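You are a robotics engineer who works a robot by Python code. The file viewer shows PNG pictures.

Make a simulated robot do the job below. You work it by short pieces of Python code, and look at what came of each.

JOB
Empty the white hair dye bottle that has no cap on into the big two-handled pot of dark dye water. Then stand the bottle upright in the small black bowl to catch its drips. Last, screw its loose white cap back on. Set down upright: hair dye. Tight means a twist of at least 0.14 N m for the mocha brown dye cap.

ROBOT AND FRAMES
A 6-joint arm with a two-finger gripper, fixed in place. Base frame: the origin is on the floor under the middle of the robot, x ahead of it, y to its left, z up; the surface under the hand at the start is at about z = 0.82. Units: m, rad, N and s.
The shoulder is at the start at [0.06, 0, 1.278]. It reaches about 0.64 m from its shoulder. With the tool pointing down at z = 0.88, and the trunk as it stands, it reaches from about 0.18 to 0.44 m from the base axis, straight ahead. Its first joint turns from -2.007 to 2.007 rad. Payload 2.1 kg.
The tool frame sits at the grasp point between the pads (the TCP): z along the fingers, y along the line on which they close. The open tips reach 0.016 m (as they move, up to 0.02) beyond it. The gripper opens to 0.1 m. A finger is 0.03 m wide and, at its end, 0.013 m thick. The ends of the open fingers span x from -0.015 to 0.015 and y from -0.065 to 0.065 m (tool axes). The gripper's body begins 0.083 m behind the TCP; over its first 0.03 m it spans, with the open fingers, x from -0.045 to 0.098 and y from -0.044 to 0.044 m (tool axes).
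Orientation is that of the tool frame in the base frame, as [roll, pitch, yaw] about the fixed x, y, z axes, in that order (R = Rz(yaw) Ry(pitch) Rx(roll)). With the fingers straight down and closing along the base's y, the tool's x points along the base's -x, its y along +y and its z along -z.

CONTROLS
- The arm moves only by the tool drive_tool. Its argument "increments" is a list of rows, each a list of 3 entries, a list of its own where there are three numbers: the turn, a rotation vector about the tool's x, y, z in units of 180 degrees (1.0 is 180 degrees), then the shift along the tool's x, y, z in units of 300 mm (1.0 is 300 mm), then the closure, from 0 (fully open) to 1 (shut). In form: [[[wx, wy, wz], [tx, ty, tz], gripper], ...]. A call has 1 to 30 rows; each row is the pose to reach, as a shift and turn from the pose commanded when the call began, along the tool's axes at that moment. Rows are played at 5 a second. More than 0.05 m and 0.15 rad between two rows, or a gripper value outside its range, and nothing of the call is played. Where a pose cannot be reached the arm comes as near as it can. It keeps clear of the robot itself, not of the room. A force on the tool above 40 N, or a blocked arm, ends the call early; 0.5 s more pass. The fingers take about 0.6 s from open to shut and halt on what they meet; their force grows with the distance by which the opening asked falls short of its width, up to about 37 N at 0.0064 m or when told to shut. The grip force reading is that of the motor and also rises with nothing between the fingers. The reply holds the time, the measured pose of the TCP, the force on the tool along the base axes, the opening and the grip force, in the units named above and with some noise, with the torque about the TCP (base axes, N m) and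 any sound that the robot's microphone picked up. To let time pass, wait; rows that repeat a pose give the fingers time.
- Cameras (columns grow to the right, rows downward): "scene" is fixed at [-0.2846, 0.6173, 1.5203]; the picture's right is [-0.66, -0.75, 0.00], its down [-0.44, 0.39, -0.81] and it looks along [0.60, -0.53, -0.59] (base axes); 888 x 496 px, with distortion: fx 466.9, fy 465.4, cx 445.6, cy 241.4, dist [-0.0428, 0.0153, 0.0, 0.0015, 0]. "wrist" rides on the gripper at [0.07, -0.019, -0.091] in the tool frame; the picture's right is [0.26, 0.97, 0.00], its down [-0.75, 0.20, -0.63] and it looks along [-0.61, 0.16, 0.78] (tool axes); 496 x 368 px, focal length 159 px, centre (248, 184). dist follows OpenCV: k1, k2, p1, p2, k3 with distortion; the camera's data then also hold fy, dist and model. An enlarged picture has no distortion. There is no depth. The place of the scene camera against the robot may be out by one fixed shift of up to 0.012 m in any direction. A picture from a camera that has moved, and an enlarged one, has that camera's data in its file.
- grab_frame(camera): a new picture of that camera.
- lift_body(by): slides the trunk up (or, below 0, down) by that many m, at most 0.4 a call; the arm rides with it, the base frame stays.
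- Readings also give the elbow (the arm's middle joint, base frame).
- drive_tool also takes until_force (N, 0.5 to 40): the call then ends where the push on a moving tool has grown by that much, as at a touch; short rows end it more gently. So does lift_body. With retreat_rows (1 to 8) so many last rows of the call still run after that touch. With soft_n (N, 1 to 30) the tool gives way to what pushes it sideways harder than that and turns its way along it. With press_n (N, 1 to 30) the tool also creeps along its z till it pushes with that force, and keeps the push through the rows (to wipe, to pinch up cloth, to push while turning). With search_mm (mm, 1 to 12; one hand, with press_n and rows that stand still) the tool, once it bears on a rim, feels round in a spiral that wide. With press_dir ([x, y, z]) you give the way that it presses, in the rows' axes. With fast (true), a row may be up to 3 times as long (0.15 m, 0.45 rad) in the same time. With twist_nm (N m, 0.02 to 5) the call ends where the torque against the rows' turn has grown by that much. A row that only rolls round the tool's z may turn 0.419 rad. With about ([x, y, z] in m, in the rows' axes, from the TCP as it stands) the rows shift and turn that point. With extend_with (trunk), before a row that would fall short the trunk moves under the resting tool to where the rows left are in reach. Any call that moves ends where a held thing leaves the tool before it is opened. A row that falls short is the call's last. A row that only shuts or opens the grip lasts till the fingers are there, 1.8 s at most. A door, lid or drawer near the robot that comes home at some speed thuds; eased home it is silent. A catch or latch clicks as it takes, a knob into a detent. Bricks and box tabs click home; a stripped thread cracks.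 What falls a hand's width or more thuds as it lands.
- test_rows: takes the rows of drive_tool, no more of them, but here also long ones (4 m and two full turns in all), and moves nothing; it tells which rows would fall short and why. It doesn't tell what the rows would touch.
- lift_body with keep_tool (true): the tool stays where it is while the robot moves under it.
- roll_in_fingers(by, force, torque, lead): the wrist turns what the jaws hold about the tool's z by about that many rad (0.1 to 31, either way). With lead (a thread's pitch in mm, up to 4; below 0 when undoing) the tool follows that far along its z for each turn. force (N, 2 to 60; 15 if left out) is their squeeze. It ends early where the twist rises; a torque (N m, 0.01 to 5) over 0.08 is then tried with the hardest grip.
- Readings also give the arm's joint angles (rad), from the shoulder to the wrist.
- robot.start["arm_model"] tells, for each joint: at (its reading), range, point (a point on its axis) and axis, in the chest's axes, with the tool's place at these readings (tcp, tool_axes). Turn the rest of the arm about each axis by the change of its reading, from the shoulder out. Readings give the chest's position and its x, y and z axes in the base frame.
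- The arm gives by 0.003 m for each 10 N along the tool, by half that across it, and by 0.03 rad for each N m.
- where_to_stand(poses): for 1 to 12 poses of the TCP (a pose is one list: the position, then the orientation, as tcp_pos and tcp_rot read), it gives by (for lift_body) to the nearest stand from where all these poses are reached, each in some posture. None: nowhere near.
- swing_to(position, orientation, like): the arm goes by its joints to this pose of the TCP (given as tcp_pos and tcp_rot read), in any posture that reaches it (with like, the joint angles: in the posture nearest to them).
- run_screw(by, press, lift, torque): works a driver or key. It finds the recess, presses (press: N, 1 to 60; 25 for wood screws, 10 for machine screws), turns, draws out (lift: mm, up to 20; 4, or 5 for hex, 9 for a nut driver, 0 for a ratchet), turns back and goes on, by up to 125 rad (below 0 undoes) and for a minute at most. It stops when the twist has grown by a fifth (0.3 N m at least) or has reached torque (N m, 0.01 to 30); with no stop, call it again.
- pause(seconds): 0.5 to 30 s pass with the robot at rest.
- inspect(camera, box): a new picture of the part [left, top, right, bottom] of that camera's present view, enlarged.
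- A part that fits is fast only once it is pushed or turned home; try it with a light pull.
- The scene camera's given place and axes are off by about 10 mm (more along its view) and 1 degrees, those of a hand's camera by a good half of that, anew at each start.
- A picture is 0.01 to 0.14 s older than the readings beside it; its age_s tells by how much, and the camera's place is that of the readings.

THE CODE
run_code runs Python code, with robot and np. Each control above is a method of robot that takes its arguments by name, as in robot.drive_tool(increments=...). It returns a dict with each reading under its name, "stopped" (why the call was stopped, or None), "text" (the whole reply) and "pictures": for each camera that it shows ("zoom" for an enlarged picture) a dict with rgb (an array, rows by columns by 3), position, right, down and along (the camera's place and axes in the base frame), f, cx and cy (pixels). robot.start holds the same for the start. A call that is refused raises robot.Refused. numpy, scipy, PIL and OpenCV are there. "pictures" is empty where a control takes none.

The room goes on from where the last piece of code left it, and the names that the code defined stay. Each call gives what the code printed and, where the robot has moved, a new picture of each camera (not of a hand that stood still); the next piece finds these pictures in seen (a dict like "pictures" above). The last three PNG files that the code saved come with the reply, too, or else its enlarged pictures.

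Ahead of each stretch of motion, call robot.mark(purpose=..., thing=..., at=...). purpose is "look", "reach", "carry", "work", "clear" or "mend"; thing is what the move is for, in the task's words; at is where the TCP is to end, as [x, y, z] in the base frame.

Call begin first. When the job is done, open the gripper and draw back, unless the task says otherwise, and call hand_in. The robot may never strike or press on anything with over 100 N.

Request:
begin()

```text
The code runs in /workdir/runs/start0.
time: 0.0
tcp_pos: [0.2344, 0.2148, 1.2271]
tcp_rot: [-3.141, -0.001, -3.141]
wrist_force: [0.4, -0.1, -0.4]
torque: [-0.02, 0.0, -0.03]
width: 0.0999
finger_force: 0.1
joint angles: [-0.888, 0.213, 0.0, 1.691, 0.0, 1.237, 0.888]
elbow: [0.1081, 0.058, 1.4854]
trunk travel left (down, up): [-0.913, 0.077]
chest position: [-0.0009, 0.001, 1.2782]
chest axes: [[1.0, 0.0002, 0.0], [-0.0002, 1.0, -0.0002], [0.0, 0.0002, 1.0]]
at 0 s; pictures: scene, wrist
```

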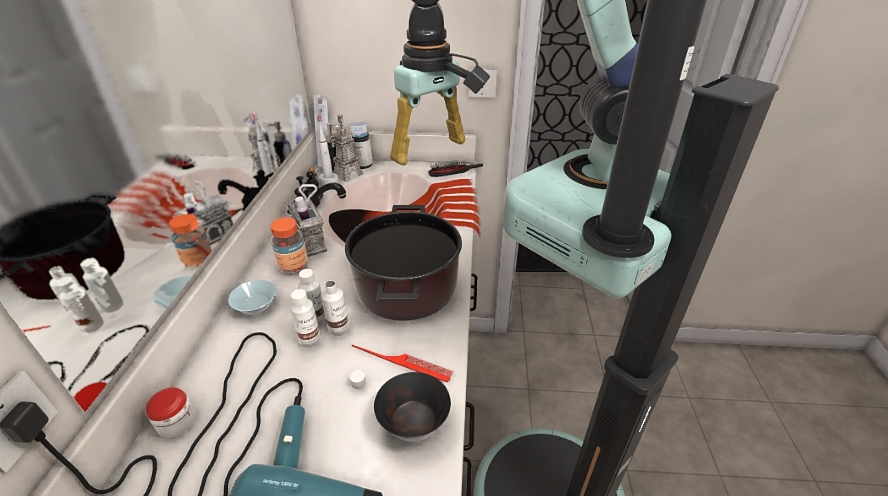

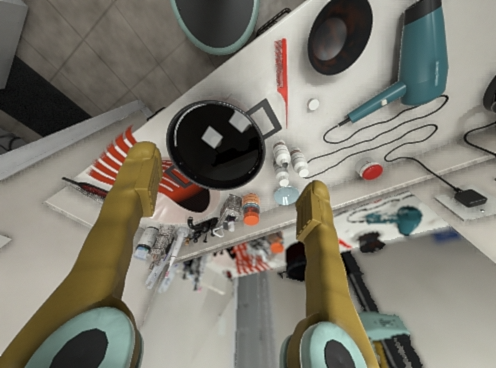

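```python
import json
print({k:v for k,v in robot.start.items() if k not in ('pictures','text')})
for c,p in robot.start['pictures'].items():
    print(c,{k:v for k,v in p.items() if k!='rgb'})
from PIL import Image
z1=robot.inspect(camera='scene',box=[270,250,390,360])
z2=robot.inspect(camera='scene',box=[330,330,470,460])
z3=robot.inspect(camera='scene',box=[320,180,490,330])
print(z1['text'])
for z in (z1,z2,z3):
    p=z['pictures']['zoom'];print(p['rgb'].shape,{k:v for k,v in p.items() if k!='rgb'})
```

```text
{'stopped': None, 'time': 0.0, 'tcp_pos': [0.2344, 0.2148, 1.2271], 'tcp_rot': [-3.141, -0.001, -3.141], 'wrist_force': [0.4, -0.1, -0.4], 'torque': [-0.02, 0.0, -0.03], 'width': 0.0999, 'finger_force': 0.1, 'joint angles': [-0.888, 0.213, 0.0, 1.691, 0.0, 1.237, 0.888], 'elbow': [0.1081, 0.058, 1.4854], 'trunk travel left (down, up)': [-0.913, 0.077], 'chest position': [-0.0009, 0.001, 1.2782], 'chest axes': [[1.0, 0.0002, 0.0], [-0.0002, 1.0, -0.0002], [0.0, 0.0002, 1.0]], 'arm_model': {'at': [-0.88837, 0.21276, 0.0, 1.69192, 0.0, 1.23691, 0.8882], 'range': [[-1.95477, 1.95477], [-0.31416, 2.70526], [0.0, 0.0], [0.03491, 2.56563], [-2.86234, 2.86234], [-2.00713, 2.00713], [-3.00197, 3.00197]], 'point': [[0.06, -0.0003, -0.1], [0.06, -0.0003, 0.0], [0.0687, 0.0104, 0.0641], [0.1076, 0.0582, 0.2072], [0.1522, 0.1131, 0.2144], [0.2339, 0.2136, 0.1695], [0.2339, 0.2136, 0.0995]], 'axis': [[0.0, 0.0002, -1.0], [-0.776, 0.6307, 0.0002], [0.0, 0.0, 0.0], [-0.776, 0.6307, 0.0002], [0.5959, 0.7332, -0.3276], [-0.776, 0.6307, 0.0001], [0.0, 0.0001, -1.0]], 'slides': [False, False, False, False, False, False, False], 'tcp': [0.2339, 0.2137, -0.0505], 'tool_axes': [[-1.0, -0.0002, 0.0], [-0.0002, 1.0, 0.0001], [0.0, 0.0001, -1.0]]}}
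scene {'position': array([-0.2846,  0.6173,  1.5203]), 'right': array([-0.6622, -0.7493,  0.    ]), 'down': array([-0.4421,  0.3907, -0.8074]), 'along': array([ 0.605 , -0.5347, -0.59  ]), 'f': 466.9, 'cx': 445.6, 'cy': 241.4, 'fy': 465.4, 'dist': array([-0.0428,  0.0153,  0.    ,  0.0015,  0.    ]), 'model': 'radial', 'age_s': 0.119}
wrist {'position': array([0.1627, 0.1965, 1.3188]), 'right': array([-2.588e-01,  9.659e-01, -6.000e-04]), 'down': array([0.7508, 0.2015, 0.629 ]), 'along': array([ 0.6077,  0.1624, -0.7774]), 'f': 158.9, 'cx': 248.0, 'cy': 184.0, 'age_s': 0.023}
4.47 times; it has an f, cx and cy of its own
(498, 888, 3) {'position': array([-0.2846,  0.6173,  1.5203]), 'right': array([-0.6622, -0.7493,  0.    ]), 'down': array([-0.4421,  0.3907, -0.8074]), 'along': array([ 0.605 , -0.5347, -0.59  ]), 'f': 2087.4, 'cx': 965.0, 'cy': -38.8, 'age_s': 0.119}
(498, 888, 3) {'position': array([-0.2846,  0.6173,  1.5203]), 'right': array([-0.6622, -0.7493,  0.    ]), 'down': array([-0.4421,  0.3907, -0.8074]), 'along': array([ 0.605 , -0.5347, -0.59  ]), 'f': 1751.2, 'cx': 617.7, 'cy': -334.1, 'age_s': 0.119}
(498, 888, 3) {'position': array([-0.2846,  0.6173,  1.5203]), 'right': array([-0.6622, -0.7493,  0.    ]), 'down': array([-0.4421,  0.3907, -0.8074]), 'along': array([ 0.605 , -0.5347, -0.59  ]), 'f': 1537.9, 'cx': 578.7, 'cy': 203.8, 'age_s': 0.119}
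at 0 s; pictures: 002_zoom.png, 003_zoom.png, 004_zoom.png
```

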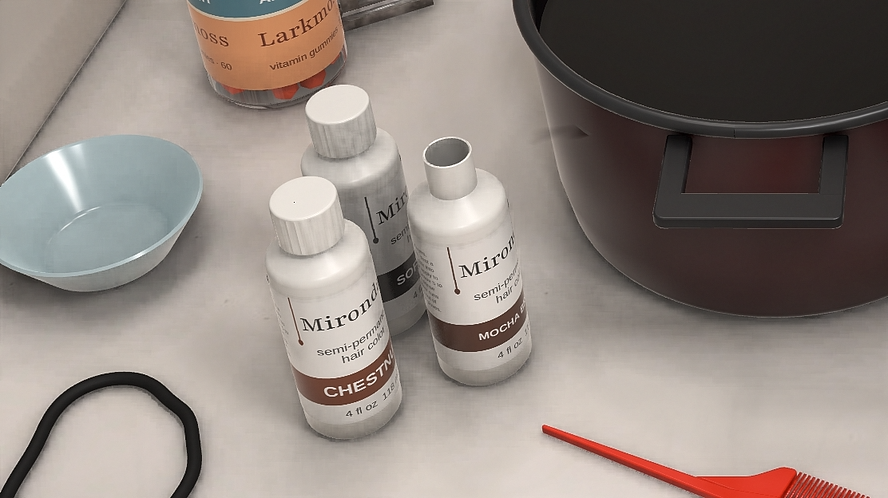

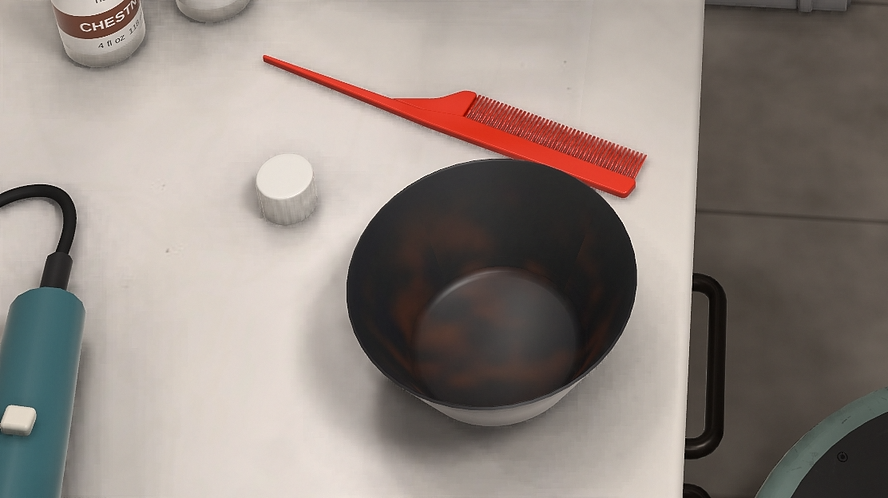

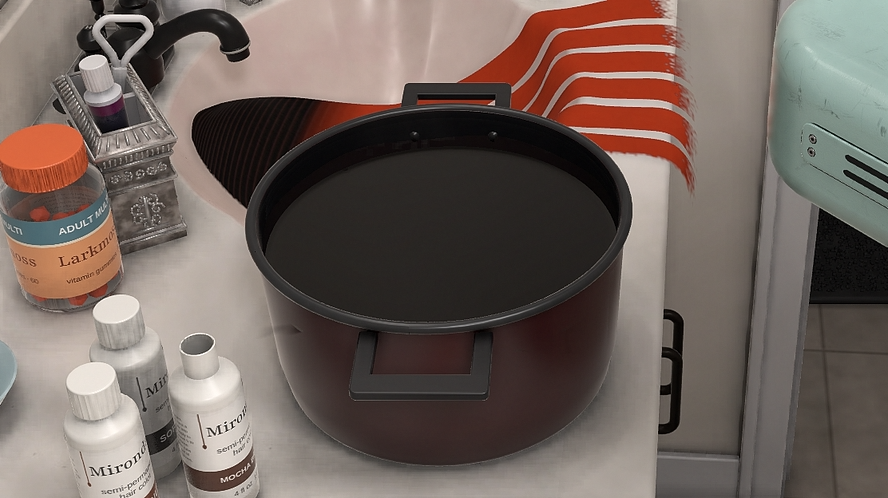

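```python
w1=robot.inspect(camera='wrist',box=[255,125,325,195])
w2=robot.inspect(camera='wrist',box=[270,0,390,125])
w3=robot.inspect(camera='wrist',box=[150,85,290,205])
for z in (w1,w2,w3):
    p=z['pictures']['zoom'];print(p['rgb'].shape,{k:v for k,v in p.items() if k!='rgb'})
```

```text
(368, 496, 3) {'position': array([0.1627, 0.1965, 1.3188]), 'right': array([-2.588e-01,  9.659e-01, -6.000e-04]), 'down': array([0.7508, 0.2015, 0.629 ]), 'along': array([ 0.6077,  0.1624, -0.7774]), 'f': 835.2, 'cx': 27.2, 'cy': 310.2, 'age_s': 0.023}
(368, 496, 3) {'position': array([0.1627, 0.1965, 1.3188]), 'right': array([-2.588e-01,  9.659e-01, -6.000e-04]), 'down': array([0.7508, 0.2015, 0.629 ]), 'along': array([ 0.6077,  0.1624, -0.7774]), 'f': 467.7, 'cx': 6.6, 'cy': 541.7, 'age_s': 0.023}
(368, 496, 3) {'position': array([0.1627, 0.1965, 1.3188]), 'right': array([-2.588e-01,  9.659e-01, -6.000e-04]), 'down': array([0.7508, 0.2015, 0.629 ]), 'along': array([ 0.6077,  0.1624, -0.7774]), 'f': 487.2, 'cx': 333.9, 'cy': 303.6, 'age_s': 0.023}
at 0 s; pictures: 005_zoom.png, 006_zoom.png, 007_zoom.png
```

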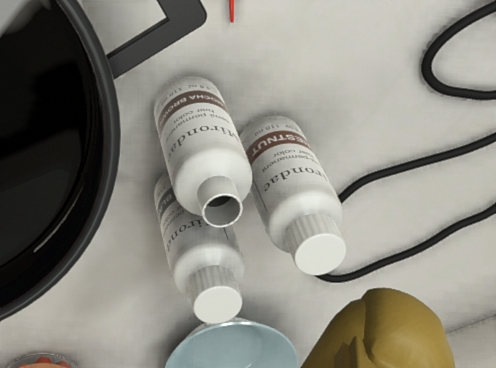

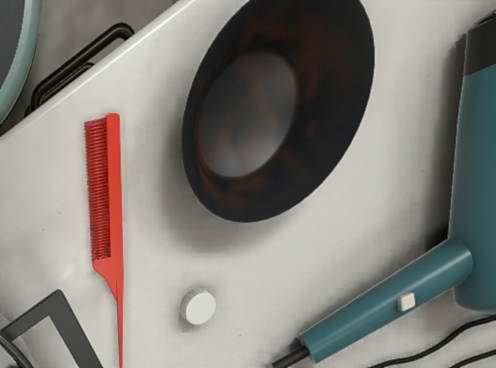

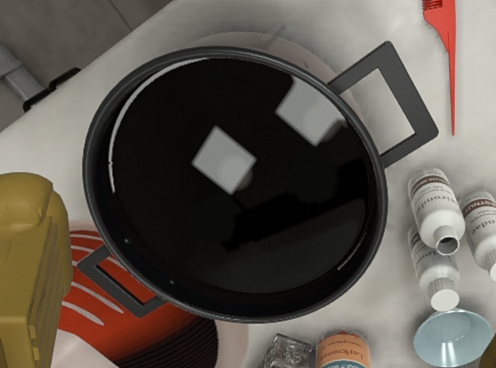

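```python
from scipy.spatial.transform import Rotation as Rot
import cv2
def P(z): return z['pictures']['zoom']
def ray(p,u,v):
    x=(u-p['cx'])/p['f']; y=(v-p['cy'])/p.get('fy',p['f'])
    if 'dist' in p:
        x,y=cv2.undistortPoints(np.array([[[u,v]]],float),np.array([[p['f'],0,p['cx']],[0,p['fy'],p['cy']],[0,0,1]]),np.array(p['dist']))[0,0]
    d=np.array(p['along'])+x*np.array(p['right'])+y*np.array(p['down'])
    return np.array(p['position']),d/np.linalg.norm(d)
def onz(p,u,v,z):
    o,d=ray(p,u,v); return o+d*(z-o[2])/d[2]
def tri(*obs):
    A=np.zeros((3,3));b=np.zeros(3);rs=[]
    for p,u,v in obs:
        o,d=ray(p,u,v);M=np.eye(3)-np.outer(d,d);A+=M;b+=M@o;rs.append((o,M))
    X=np.linalg.solve(A,b)
    return X.round(4),[round(np.linalg.norm(M@(X-o)),4) for o,M in rs]
def proj(p,X):
    d=np.array(X)-p['position']; z=d@p['along']
    return np.array([p['cx']+p['f']*(d@p['right'])/z,p['cy']+p.get('fy',p['f'])*(d@p['down'])/z]).T
pairs={
'mouth':((P(z1),447,152),(P(w1),222,210)),
'chestnut':((P(z1),303,197),(P(w1),320,254)),
'soft':((P(z1),337,103),(P(w1),217,304)),
'cap':((P(z2),285,174),(P(w2),200,306)),
'combtip':((P(z1),543,428),(P(w1),232,22)),
'switch':((P(z2),18,416),(P(w2),407,301)),
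'handleL':((P(z3),350,392),(P(w3),438,133)),
'handleR':((P(z3),488,392),(P(w3),389,41)),
'combend':((P(z2),631,193),(P(w2),119,114)),
}
for k,v in pairs.items(): print(k,tri(*v))
```

```text
mouth (array([0.3534, 0.349 , 0.9486]), [np.float64(0.0077), np.float64(0.0077)])
chestnut (array([0.3627, 0.408 , 0.9533]), [np.float64(0.0076), np.float64(0.0076)])
soft (array([0.4081, 0.3691, 0.9528]), [np.float64(0.0079), np.float64(0.0079)])
cap (array([0.212 , 0.3916, 0.847 ]), [np.float64(0.0045), np.float64(0.0045)])
combtip (array([0.2975, 0.3544, 0.8282]), [np.float64(0.0069), np.float64(0.0069)])
switch (array([0.1591, 0.544 , 0.8812]), [np.float64(0.0049), np.float64(0.0049)])
handleL (array([0.2666, 0.3047, 0.9428]), [np.float64(0.0062), np.float64(0.0062)])
handleR (array([0.2171, 0.2478, 0.9407]), [np.float64(0.0058), np.float64(0.0058)])
combend (array([0.1077, 0.2691, 0.8272]), [np.float64(0.0053), np.float64(0.0053)])
at 0 s; pictures: none, as the robot has not moved
```

```python
g1=robot.inspect(camera='scene',box=[370,0,510,175])
g2=robot.inspect(camera='scene',box=[380,88,480,171])
g3=robot.inspect(camera='wrist',box=[100,120,360,260])
for z in (g1,g2,g3):
    p=z['pictures']['zoom'];print(p['f'],p['cx'],p['cy'])
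S=robot.start['pictures']['scene'];W=robot.start['pictures']['wrist']
for uv in [(463,490),(470,300),(475,170)]: print('edge',onz(S,*uv,0.82))
import os;print(os.listdir('.'))
```

```text
1303.2 460.5 684.2
2768.4 537.5 917.4
303.1 282.3 172.6
edge [-0.05151874  0.37737283  0.82      ]
edge [0.23646766 0.0861612  0.82      ]
edge [ 0.66391088 -0.34731353  0.82      ]
['now.json', '.link', '.new', '.mark', '.shown', 'printed.txt', 'pics']
at 0 s; pictures: 008_zoom.png, 009_zoom.png, 010_zoom.png
```

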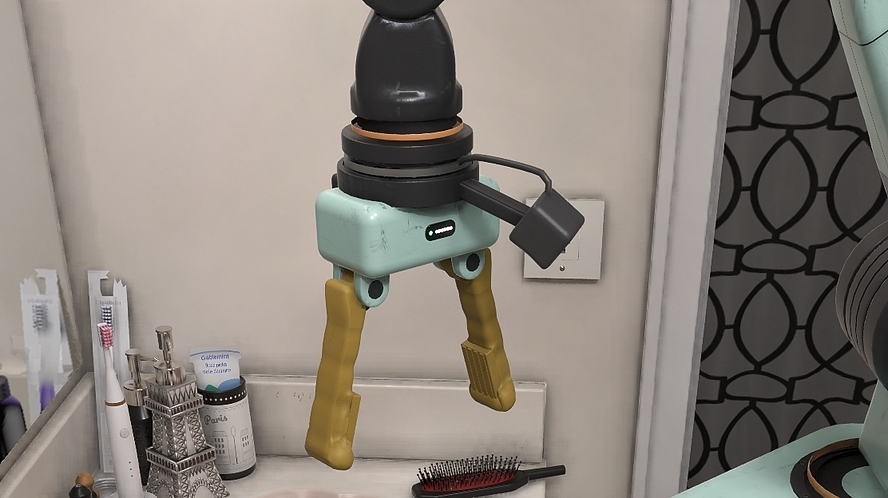

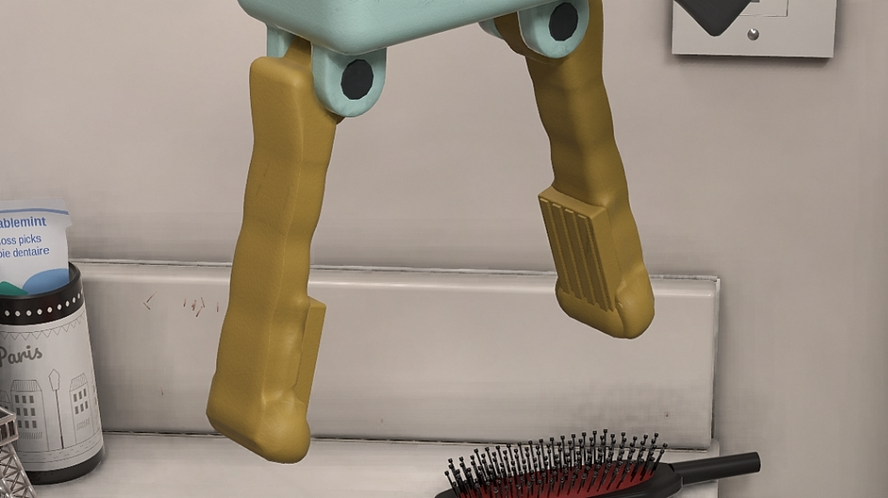

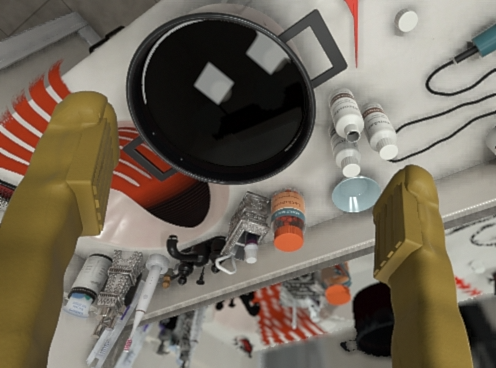

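```python
def RT(r): return Rot.from_euler('xyz',r['tcp_rot']).as_matrix(),np.array(r['tcp_pos'])
R0,t0=RT(robot.start)
def overlay(p,pts,name,scale=1,lines=None):
    im=cv2.resize(np.ascontiguousarray(p['rgb']),None,fx=scale,fy=scale,interpolation=cv2.INTER_CUBIC)
    for X in pts:
        u,v=proj(p,X)*scale
        cv2.circle(im,(int(round(u)),int(round(v))),2,(255,0,0),-1)
    for L in (lines or []):
        q=(proj(p,np.array(L))*scale*16).round().astype(np.int32)
        cv2.polylines(im,[q],False,(0,255,0),1,cv2.LINE_AA,4)
    Image.fromarray(im).save(name)
Ls=[]
for s in(1,-1):
    Ls.append([t0+R0@np.array(q) for q in [(.015,s*.065,.012),(-.015,s*.065,.012),(-.015,s*.052,.016),(.015,s*.052,.016),(.015,s*.065,.012)]])
pts=[t0+R0@np.array(q) for q in [(0,.05,0),(0,-.05,0),(0,0,0),(.07,-.019,-.091),(0,0,-.083),(0,0,-.15),(0,0,-.22)]]
overlay(P(g2),pts,'a.png',1,Ls);overlay(P(g3),pts[:3],'b.png',2,Ls);overlay(P(g1),pts,'c.png',1,Ls)
```

```text
at 0 s; pictures: a.png, b.png, c.png
```

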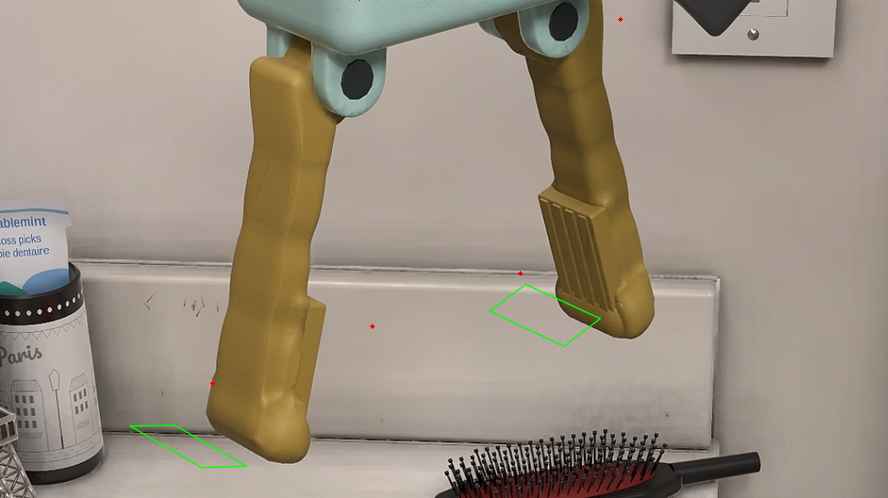

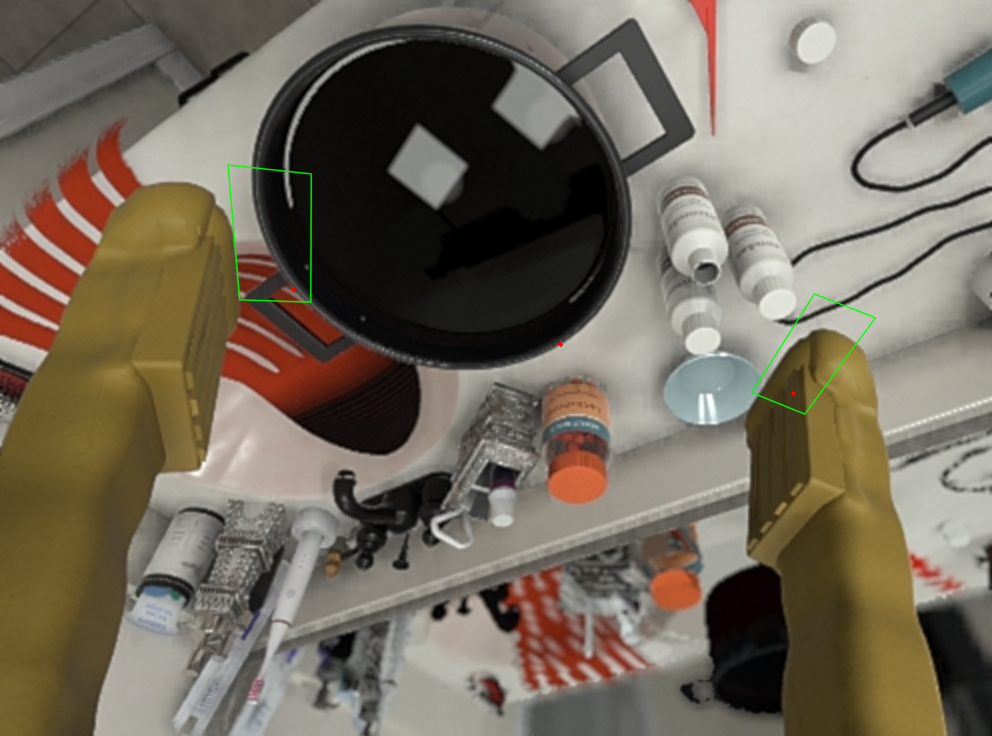

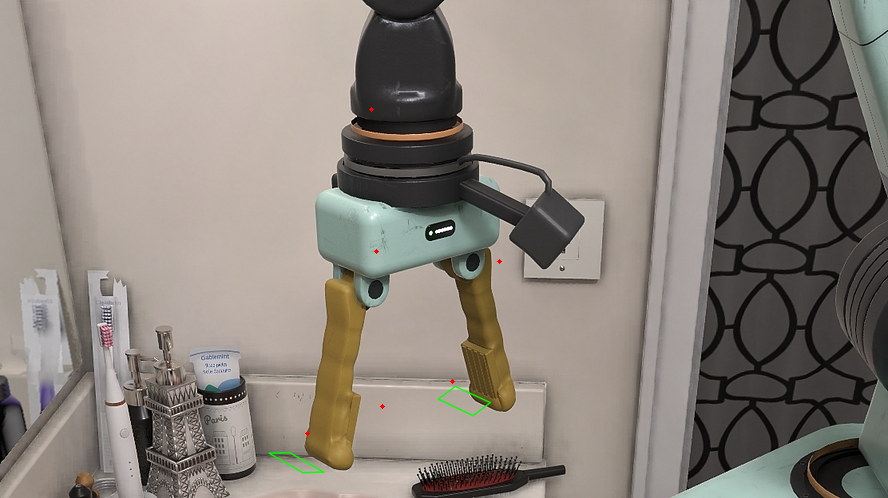

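```python
g4=robot.inspect(camera='wrist',box=[100,135,200,225])
g5=robot.inspect(camera='wrist',box=[270,172,360,252])
def up(z,name,s=2):
    p=P(z) if 'pictures' in z else z
    Image.fromarray(cv2.resize(np.ascontiguousarray(p['rgb']),None,fx=s,fy=s,interpolation=cv2.INTER_CUBIC)).save(name)
up(g4,'a.png');up(g5,'b.png');up(W,'c.png',3)
```

```text
at 0 s; pictures: a.png, b.png, c.png
```

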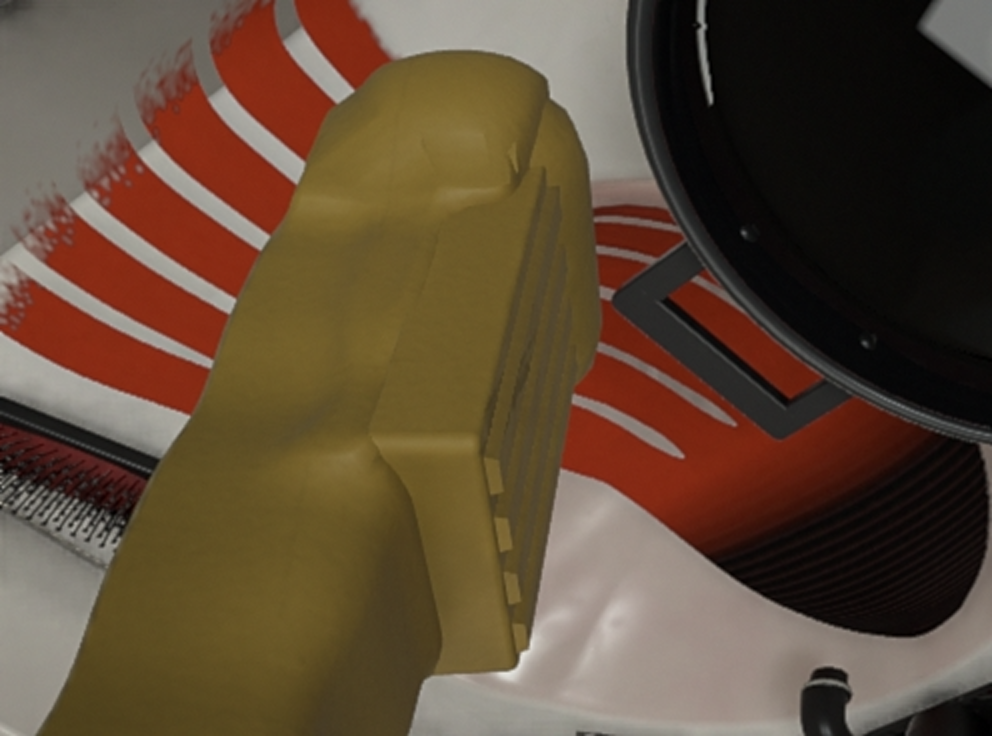

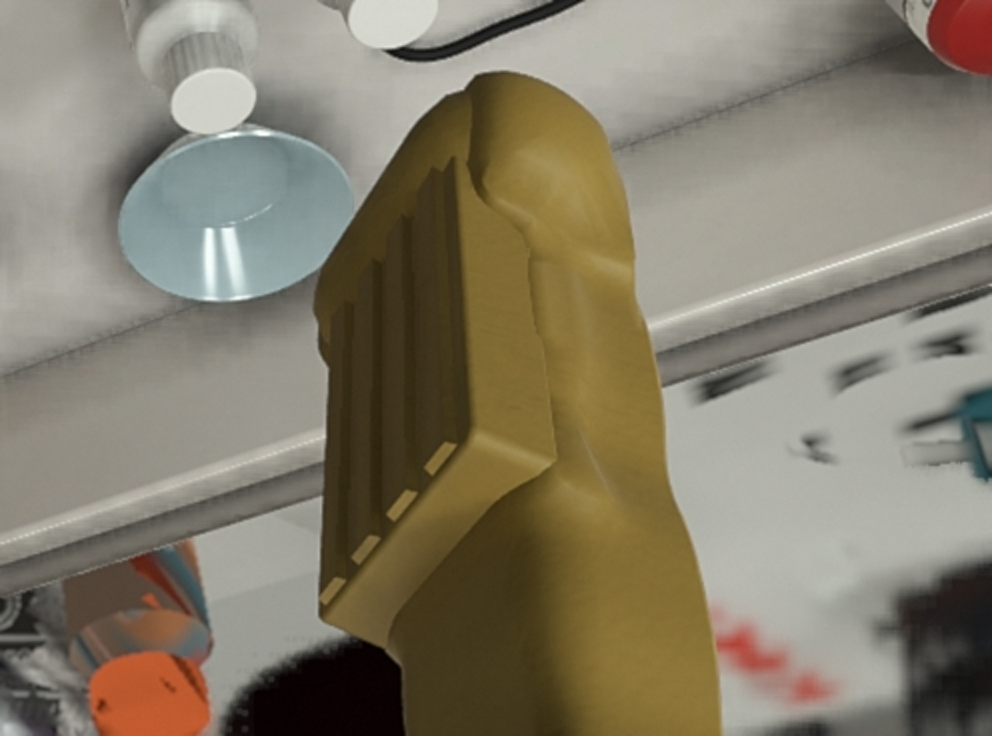

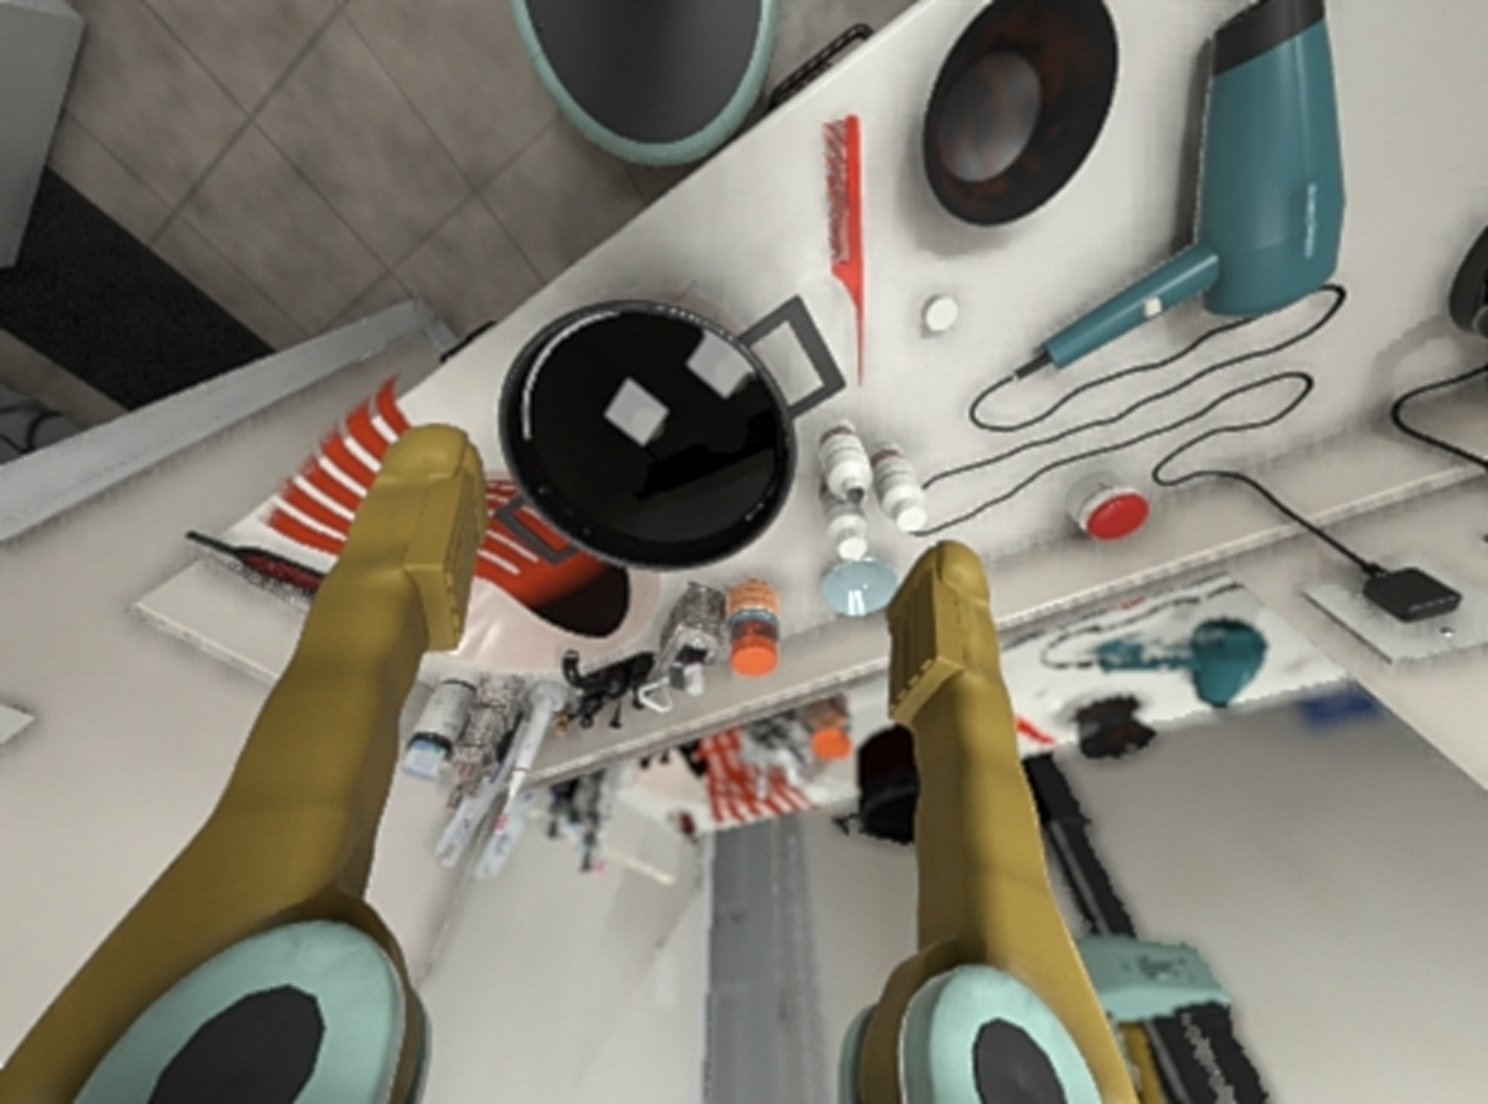

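```python
w4=robot.inspect(camera='wrist',box=[340,120,496,235])
w5=robot.inspect(camera='wrist',box=[190,170,290,245])
w6=robot.inspect(camera='wrist',box=[40,120,170,230])
up(w4,'a.png');up(w5,'b.png');up(w6,'c.png')
```

```text
at 0 s; pictures: a.png, b.png, c.png
```

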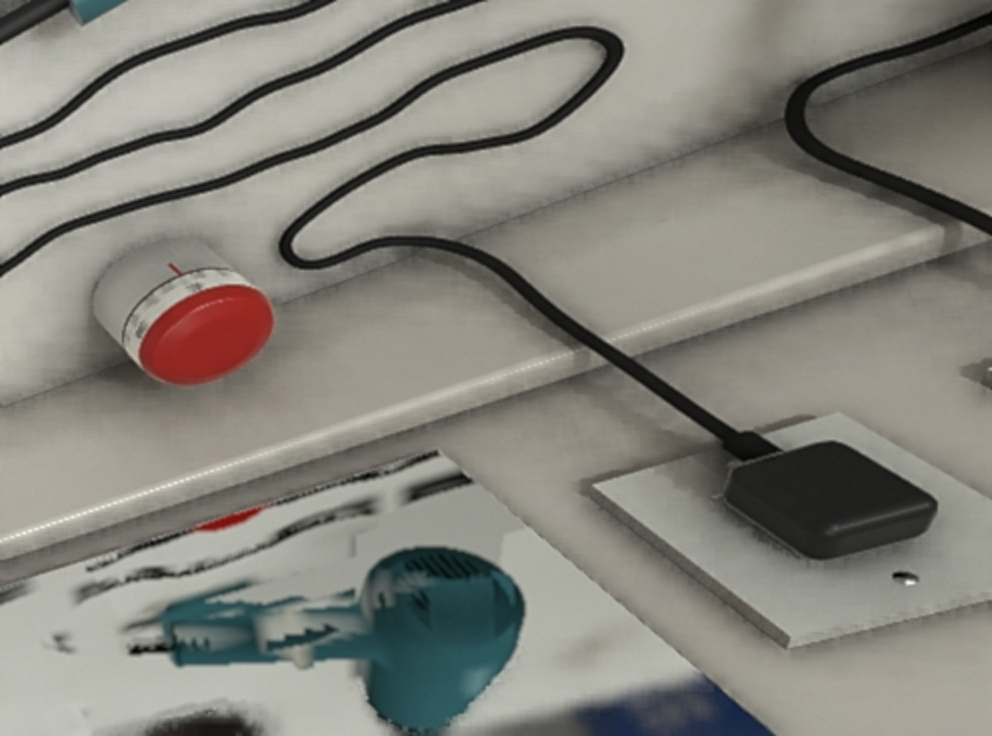

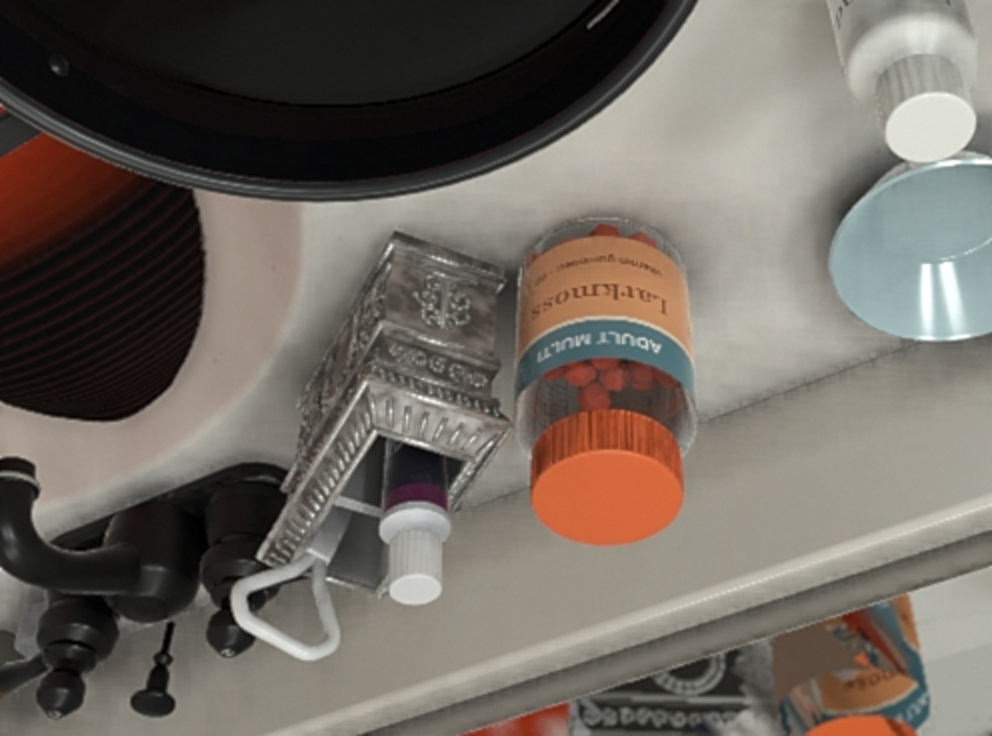

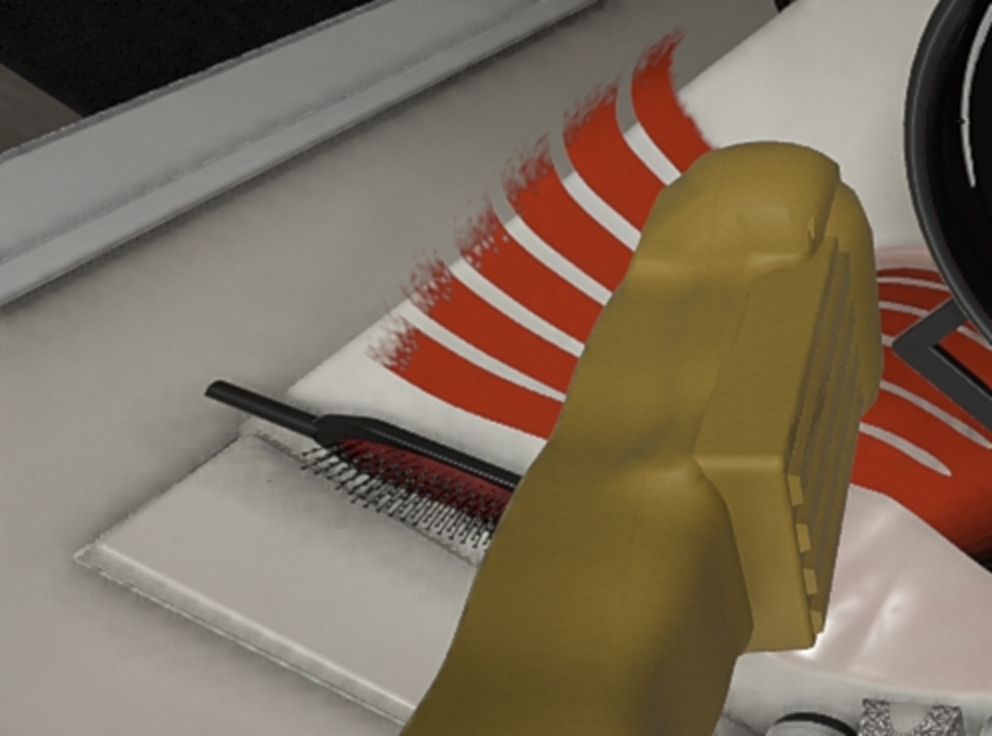

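```python
z4=robot.inspect(camera='scene',box=[0,360,240,496])
z5=robot.inspect(camera='scene',box=[390,125,510,215])
z6=robot.inspect(camera='scene',box=[480,60,800,320])
```

```text
at 0 s; pictures: 016_zoom.png, 017_zoom.png, 018_zoom.png
```

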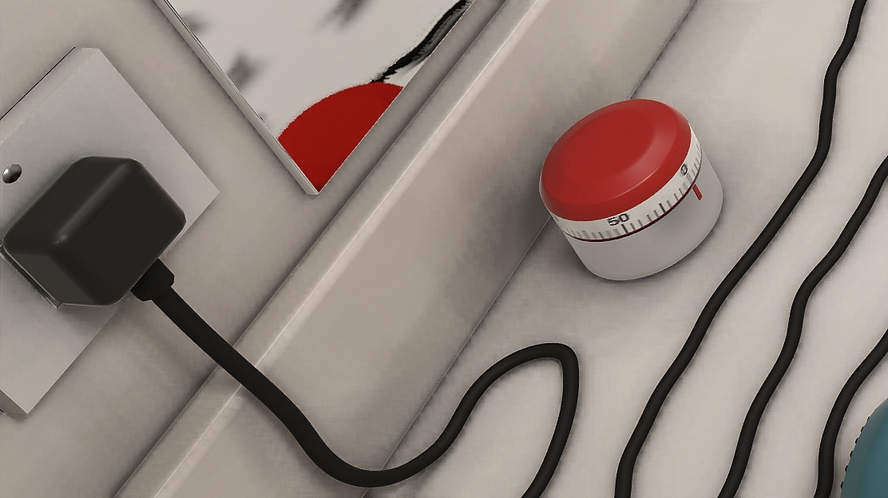

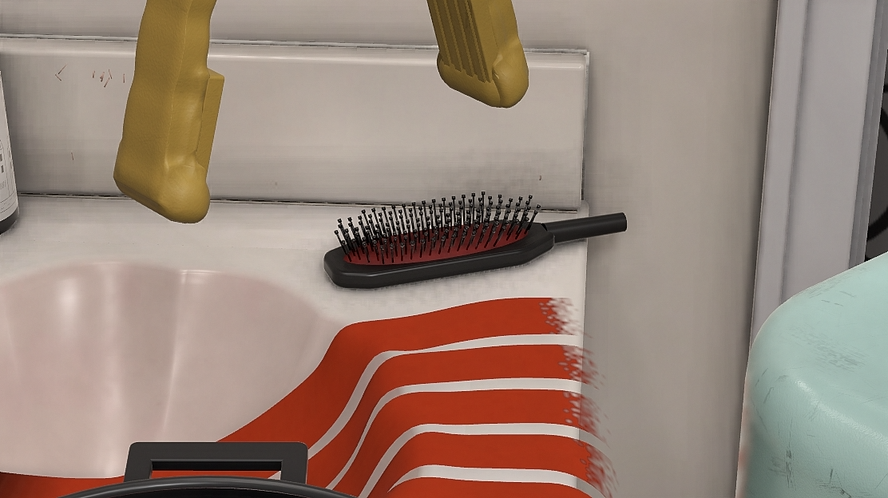

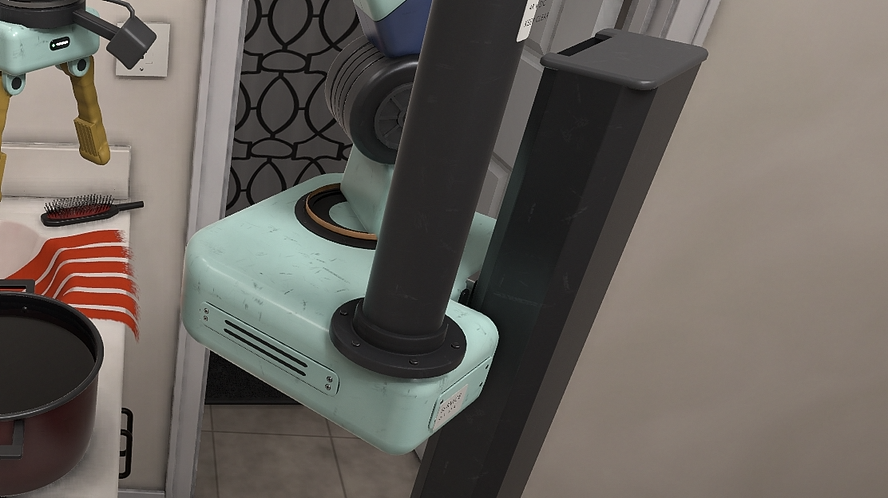

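```python
from scipy.optimize import least_squares
def isscene(p): return np.linalg.norm(p['position']-S['position'])<1e-3
def fix(p,e=None):
    if 'pictures' in p: p=P(p)
    e=E if e is None else e
    q=e[:6] if isscene(p) else e[6:12]
    Rc=np.array([p['right'],p['down'],p['along']]).T
    Rn=Rc@Rot.from_rotvec(q[3:]).as_matrix()
    o=dict(p);o['position']=p['position']+Rc@q[:3];o['right'],o['down'],o['along']=Rn.T
    return o
pairs.update({
'outletBR':((P(z4),219,191),(P(w4),594/2,484/2)),
'outletTR':((P(z4),97,49),(P(w4),790/2,640/2)),
'outletBL':((P(z4),26,414),(P(w4),838/2,412/2)),
'screw':((P(z4),12,173),(P(w4),906/2,579/2)),
'mirror':((P(z4),316,194),(P(w4),440/2,451/2)),
'timer':((P(z4),698,193),(P(w4),174/2,269/2)),
'brush':((P(z5),625,222),(P(w6),212/2,388/2)),
'splash':((P(z5),586,53),(P(w6),84/2,551/2)),
'rivL':((P(z3),414,135),(P(g4),868/2,341/2)),
'rivR':((P(z3),493,135),(P(g4),750/2,233/2)),
'orange':((P(z3),41,144),(P(w5),607/2,497/2)),
'smallcap':((P(z3),93,61),(P(w5),415/2,589/2)),
'fhR':((P(z5),305,443),(P(g4),612/2,299/2)),
'fhL':((P(z5),131,443),(P(g4),780/2,439/2)),
})
# points fixed in tool frame at full opening: (name, sx, sy, picture, u, v)
toolobs=[('pad',1,-1,P(g4),482/2,440/2),('pad',-1,-1,P(g4),519/2,667/2),('pad',1,1,P(g5),472/2,434/2),('pad',-1,1,P(g5),321/2,618/2),
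('pad',-1,-1,P(g2),539,195),('pad',1,-1,P(g2),592,219),('pad',1,1,P(g2),325,305),
('piv',1,1,P(g2),357,79),('piv',1,-1,P(g2),563,21),('piv',1,1,W,1020/3,1075/3)]
sig=np.array([.009,.009,.014,.012,.012,.012,.004,.004,.006,.007,.007,.007])
def bundle(verbose=True):
    names=list(pairs)
    x0=np.r_[np.zeros(12),[.011,.047,-.02],[.02,.033,-.08],np.concatenate([tri(*pairs[n])[0] for n in names])]
    def res(x):
        e=x[:12];r=list(e/sig)
        T={'pad':x[12:15],'piv':x[15:18]}
        for n,sx,sy,p,u,v in toolobs:
            X=t0+R0@(T[n]*[sx,sy,1]);r+=list((proj(fix(p,e),X)-[u,v])/2.5)
        # finger ends seen from the scene camera
        r+=list((proj(fix(P(g2),e),t0+R0@np.array([0,.0575,.009]))-[259,425])/6)
        r+=list((proj(fix(P(g2),e),t0+R0@np.array([0,-.0575,.009]))-[605,300])/6)
        Xs={n:x[18+3*i:21+3*i] for i,n in enumerate(names)}
        for n in names:
            for p,u,v in pairs[n]: r+=list((proj(fix(p,e),Xs[n])-[u,v])/(2 if isscene(p) else 1.))
        for a,b in [('chestnut','soft'),('handleL','handleR'),('fhL','fhR'),('handleL','fhL'),('outletBR','outletBL')]:
            r.append((Xs[a][2]-Xs[b][2])/.001)
        r.append((Xs['combtip'][2]-.823)/.004);r.append((Xs['combtip'][2]-Xs['combend'][2])/.002)
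        return np.array(r)
    s=least_squares(res,x0,loss='soft_l1',x_scale=0.01)
    x=s.x;C=np.linalg.inv(s.jac.T@s.jac)
    if verbose:
        print('cost',s.cost,len(s.fun));print(x[:18].round(4));print(np.sqrt(np.diag(C))[:18].round(4))
        for i,n in enumerate(names): print(n,x[18+3*i:21+3*i].round(4),np.sqrt(np.diag(C))[18+3*i:21+3*i].round(4),[list((proj(fix(p,x[:12]),x[18+3*i:21+3*i])-[u,v]).round(1).tolist()) for p,u,v in pairs[n]])
    return x[:12]
np.set_printoptions(suppress=True,linewidth=160)
E=bundle()
```

```text
cost 11.882773123249507 135
[-0.0079  0.005  -0.0072  0.0057 -0.0106 -0.0076  0.0071 -0.0053  0.0126 -0.0015  0.0023 -0.0014  0.0104  0.0431 -0.0218  0.012   0.0319 -0.075 ]
[0.0038 0.0032 0.007  0.004  0.0055 0.0037 0.0006 0.001  0.0018 0.005  0.005  0.0031 0.0003 0.0006 0.0014 0.0009 0.0006 0.0017]
mouth [0.3599 0.3605 0.9417] [0.0022 0.0022 0.0029] [[-0.0, -0.0], [-0.0, -0.0]]
chestnut [0.3702 0.4203 0.9445] [0.0022 0.0027 0.0028] [[-0.0, 0.3], [-0.1, 0.0]]
soft [0.416  0.3815 0.9443] [0.0026 0.0025 0.0028] [[0.7, 0.2], [0.1, 0.3]]
cap [0.2173 0.4012 0.8414] [0.0026 0.0027 0.0038] [[3.3, 0.7], [0.4, 1.2]]
combtip [0.3028 0.3651 0.8237] [0.0024 0.0024 0.0035] [[-0.5, -0.8], [0.0, -0.2]]
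switch [0.1645 0.5551 0.8713] [0.0025 0.0036 0.0034] [[1.3, 0.6], [0.2, 0.8]]
handleL [0.2713 0.3149 0.9393] [0.0018 0.0018 0.0029] [[1.4, 0.4], [0.2, 0.4]]
handleR [0.2218 0.2582 0.9395] [0.0017 0.0014 0.0029] [[-0.4, 0.7], [-0.2, -0.0]]
combend [0.1146 0.2789 0.8248] [0.0025 0.0018 0.0038] [[-4.8, 0.5], [-0.6, -0.5]]
outletBR [0.3254 0.7893 0.9793] [0.003  0.0057 0.0031] [[0.4, 1.1], [-0.1, 0.4]]
outletTR [0.3268 0.7897 1.0626] [0.0028 0.0056 0.0027] [[-0.6, -1.1], [-0.0, -0.8]]
outletBL [0.267  0.8487 0.9789] [0.0031 0.0062 0.0031] [[0.4, 0.2], [0.2, 0.5]]
screw [0.2962 0.8185 1.0521] [0.0029 0.0059 0.0028] [[-0.2, -0.2], [-0.0, -0.2]]
mirror [0.3487 0.7728 0.9354] [0.0031 0.0057 0.0034] [[-0.4, -0.5], [-0.0, -0.4]]
timer [0.3266 0.6591 0.8494] [0.003  0.0048 0.0038] [[-0.6, -0.5], [-0.1, -0.4]]
brush [ 0.7107 -0.3943  0.8113] [0.0151 0.016  0.012 ] [[-0.0, 0.0], [-0.0, -0.0]]
splash [ 0.7233 -0.3673  0.9241] [0.0259 0.0262 0.0165] [[-0.2, 0.1], [-0.1, -0.0]]
rivL [0.4737 0.1277 0.9283] [0.0041 0.0023 0.0042] [[-0.1, -0.1], [-0.0, -0.0]]
rivR [0.4372 0.0866 0.9291] [0.0039 0.0025 0.0045] [[-0.8, -0.3], [-0.1, -0.2]]
orange [0.6117 0.3379 0.942 ] [0.0046 0.003  0.0037] [[0.3, 0.4], [0.0, 0.1]]
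smallcap [0.6515 0.2756 0.9661] [0.0053 0.0028 0.0038] [[-0.3, -0.5], [-0.0, -0.2]]
fhR [0.4697 0.0444 0.9391] [0.0035 0.0027 0.0031] [[0.3, 0.2], [0.0, 0.1]]
fhL [0.5196 0.1012 0.9391] [0.004  0.0025 0.003 ] [[0.5, -0.7], [0.3, 0.0]]
at 0 s; pictures: none, as the robot has not moved
```

```python
def circ(c,r,n=120):
    a=np.linspace(0,2*np.pi,n);return np.c_[c[0]+r*np.cos(a),c[1]+r*np.sin(a),np.full(n,c[2])]
def fitcirc(obs,x0,z=None):
    def res(x):
        zz=x[2] if z is None else z
        r=[np.linalg.norm(onz(fix(p),u,v,zz)[:2]-x[:2])-x[3] for p,uvs in obs for u,v in uvs]
        return r+[0 if z is None else x[2]-z]
    s=least_squares(res,x0);return s.x.round(4),np.abs(s.fun).max().round(4)
pot=fitcirc([(z3,[(246,228),(633,208),(440,334),(450,104),(300,303),(580,292)]),(w3,[(83,175),(389,200),(215,46),(260,323)])],[.37,.18,.95,.125]);print('pot',pot)
water=fitcirc([(z3,[(450,148),(268,235),(616,222),(340,168),(560,167)]),(w3,[(113,160),(195,58),(260,293),(368,205)])],[.37,.18,.92,.115]);print('water',water)
bowl=fitcirc([(z2,[(346,288),(637,275),(500,158),(485,409),(400,190),(600,360)]),(w2,[(182,130),(245,222),(375,45),(335,160),(215,40)])],[.11,.38,.88,.065]);print('bowl',bowl)
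bb=fitcirc([(z2,[(414,342),(579,335),(500,269),(440,290),(560,291)]),(w2,[(198,135),(298,90),(232,177),(268,50)])],[.11,.38,.825,.04]);print('bowl bottom',bb)
print('mouth',fitcirc([(z1,[(423,154),(471,150),(446,137),(448,168)])],[.36,.36,.94,.01],z=.9417))
print('cap ch',fitcirc([(z1,[(269,201),(337,194),(302,176),(304,220)])],[.37,.42,.94,.01],z=.9445))
print('cap',fitcirc([(z2,[(256,176),(314,173),(285,153),(285,196)])],[.21,.40,.84,.01],z=.8414))
M=np.array([.3599,.3605]);CH=np.array([.3702,.4203]);SO=np.array([.416,.3815])
Ls=[]
for c in (M,CH,SO):
    for z,r in [(.82,.021),(.912,.021),(.924,.0105)]: Ls.append(circ([*c,z],r))
overlay(fix(z1),[],'a.png',2,Ls);overlay(fix(w1),[],'b.png',2,Ls)
overlay(fix(z2),[],'c.png',1,[circ(bowl[0][:3],bowl[0][3]),circ(bb[0][:3],bb[0][3]),circ([.2173,.4012,.82],.0135)])
for uv in [(190,245),(400,415),(495,325),(320,178)]: print(onz(fix(z6),*uv,1.17))
print('mast',onz(fix(z6),398,335,1.18),'shoulder',onz(fix(z6),350,213,1.175))
```

```text
pot (array([0.3707, 0.1797, 0.947 , 0.1225]), np.float64(0.0011))
water (array([0.37  , 0.1794, 0.9204, 0.1105]), np.float64(0.004))
bowl (array([0.0921, 0.3737, 0.8734, 0.0612]), np.float64(0.0028))
bowl bottom (array([0.0917, 0.3741, 0.8276, 0.0361]), np.float64(0.0009))
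mouth (array([0.3597, 0.3606, 0.9417, 0.01  ]), np.float64(0.0001))
cap ch (array([0.3699, 0.4204, 0.9445, 0.0136]), np.float64(0.0001))
cap (array([0.2185, 0.4022, 0.8414, 0.0131]), np.float64(0.0005))
[0.1287935  0.14606448 1.17      ]
[-0.10376024  0.20532452  1.17      ]
[-0.09247125  0.06699883  1.17      ]
[ 0.13740682 -0.04047596  1.17      ]
mast [-0.06104762  0.14440855  1.18      ] shoulder [0.07177188 0.00758862 1.175     ]
at 0 s; pictures: a.png, b.png, c.png
```

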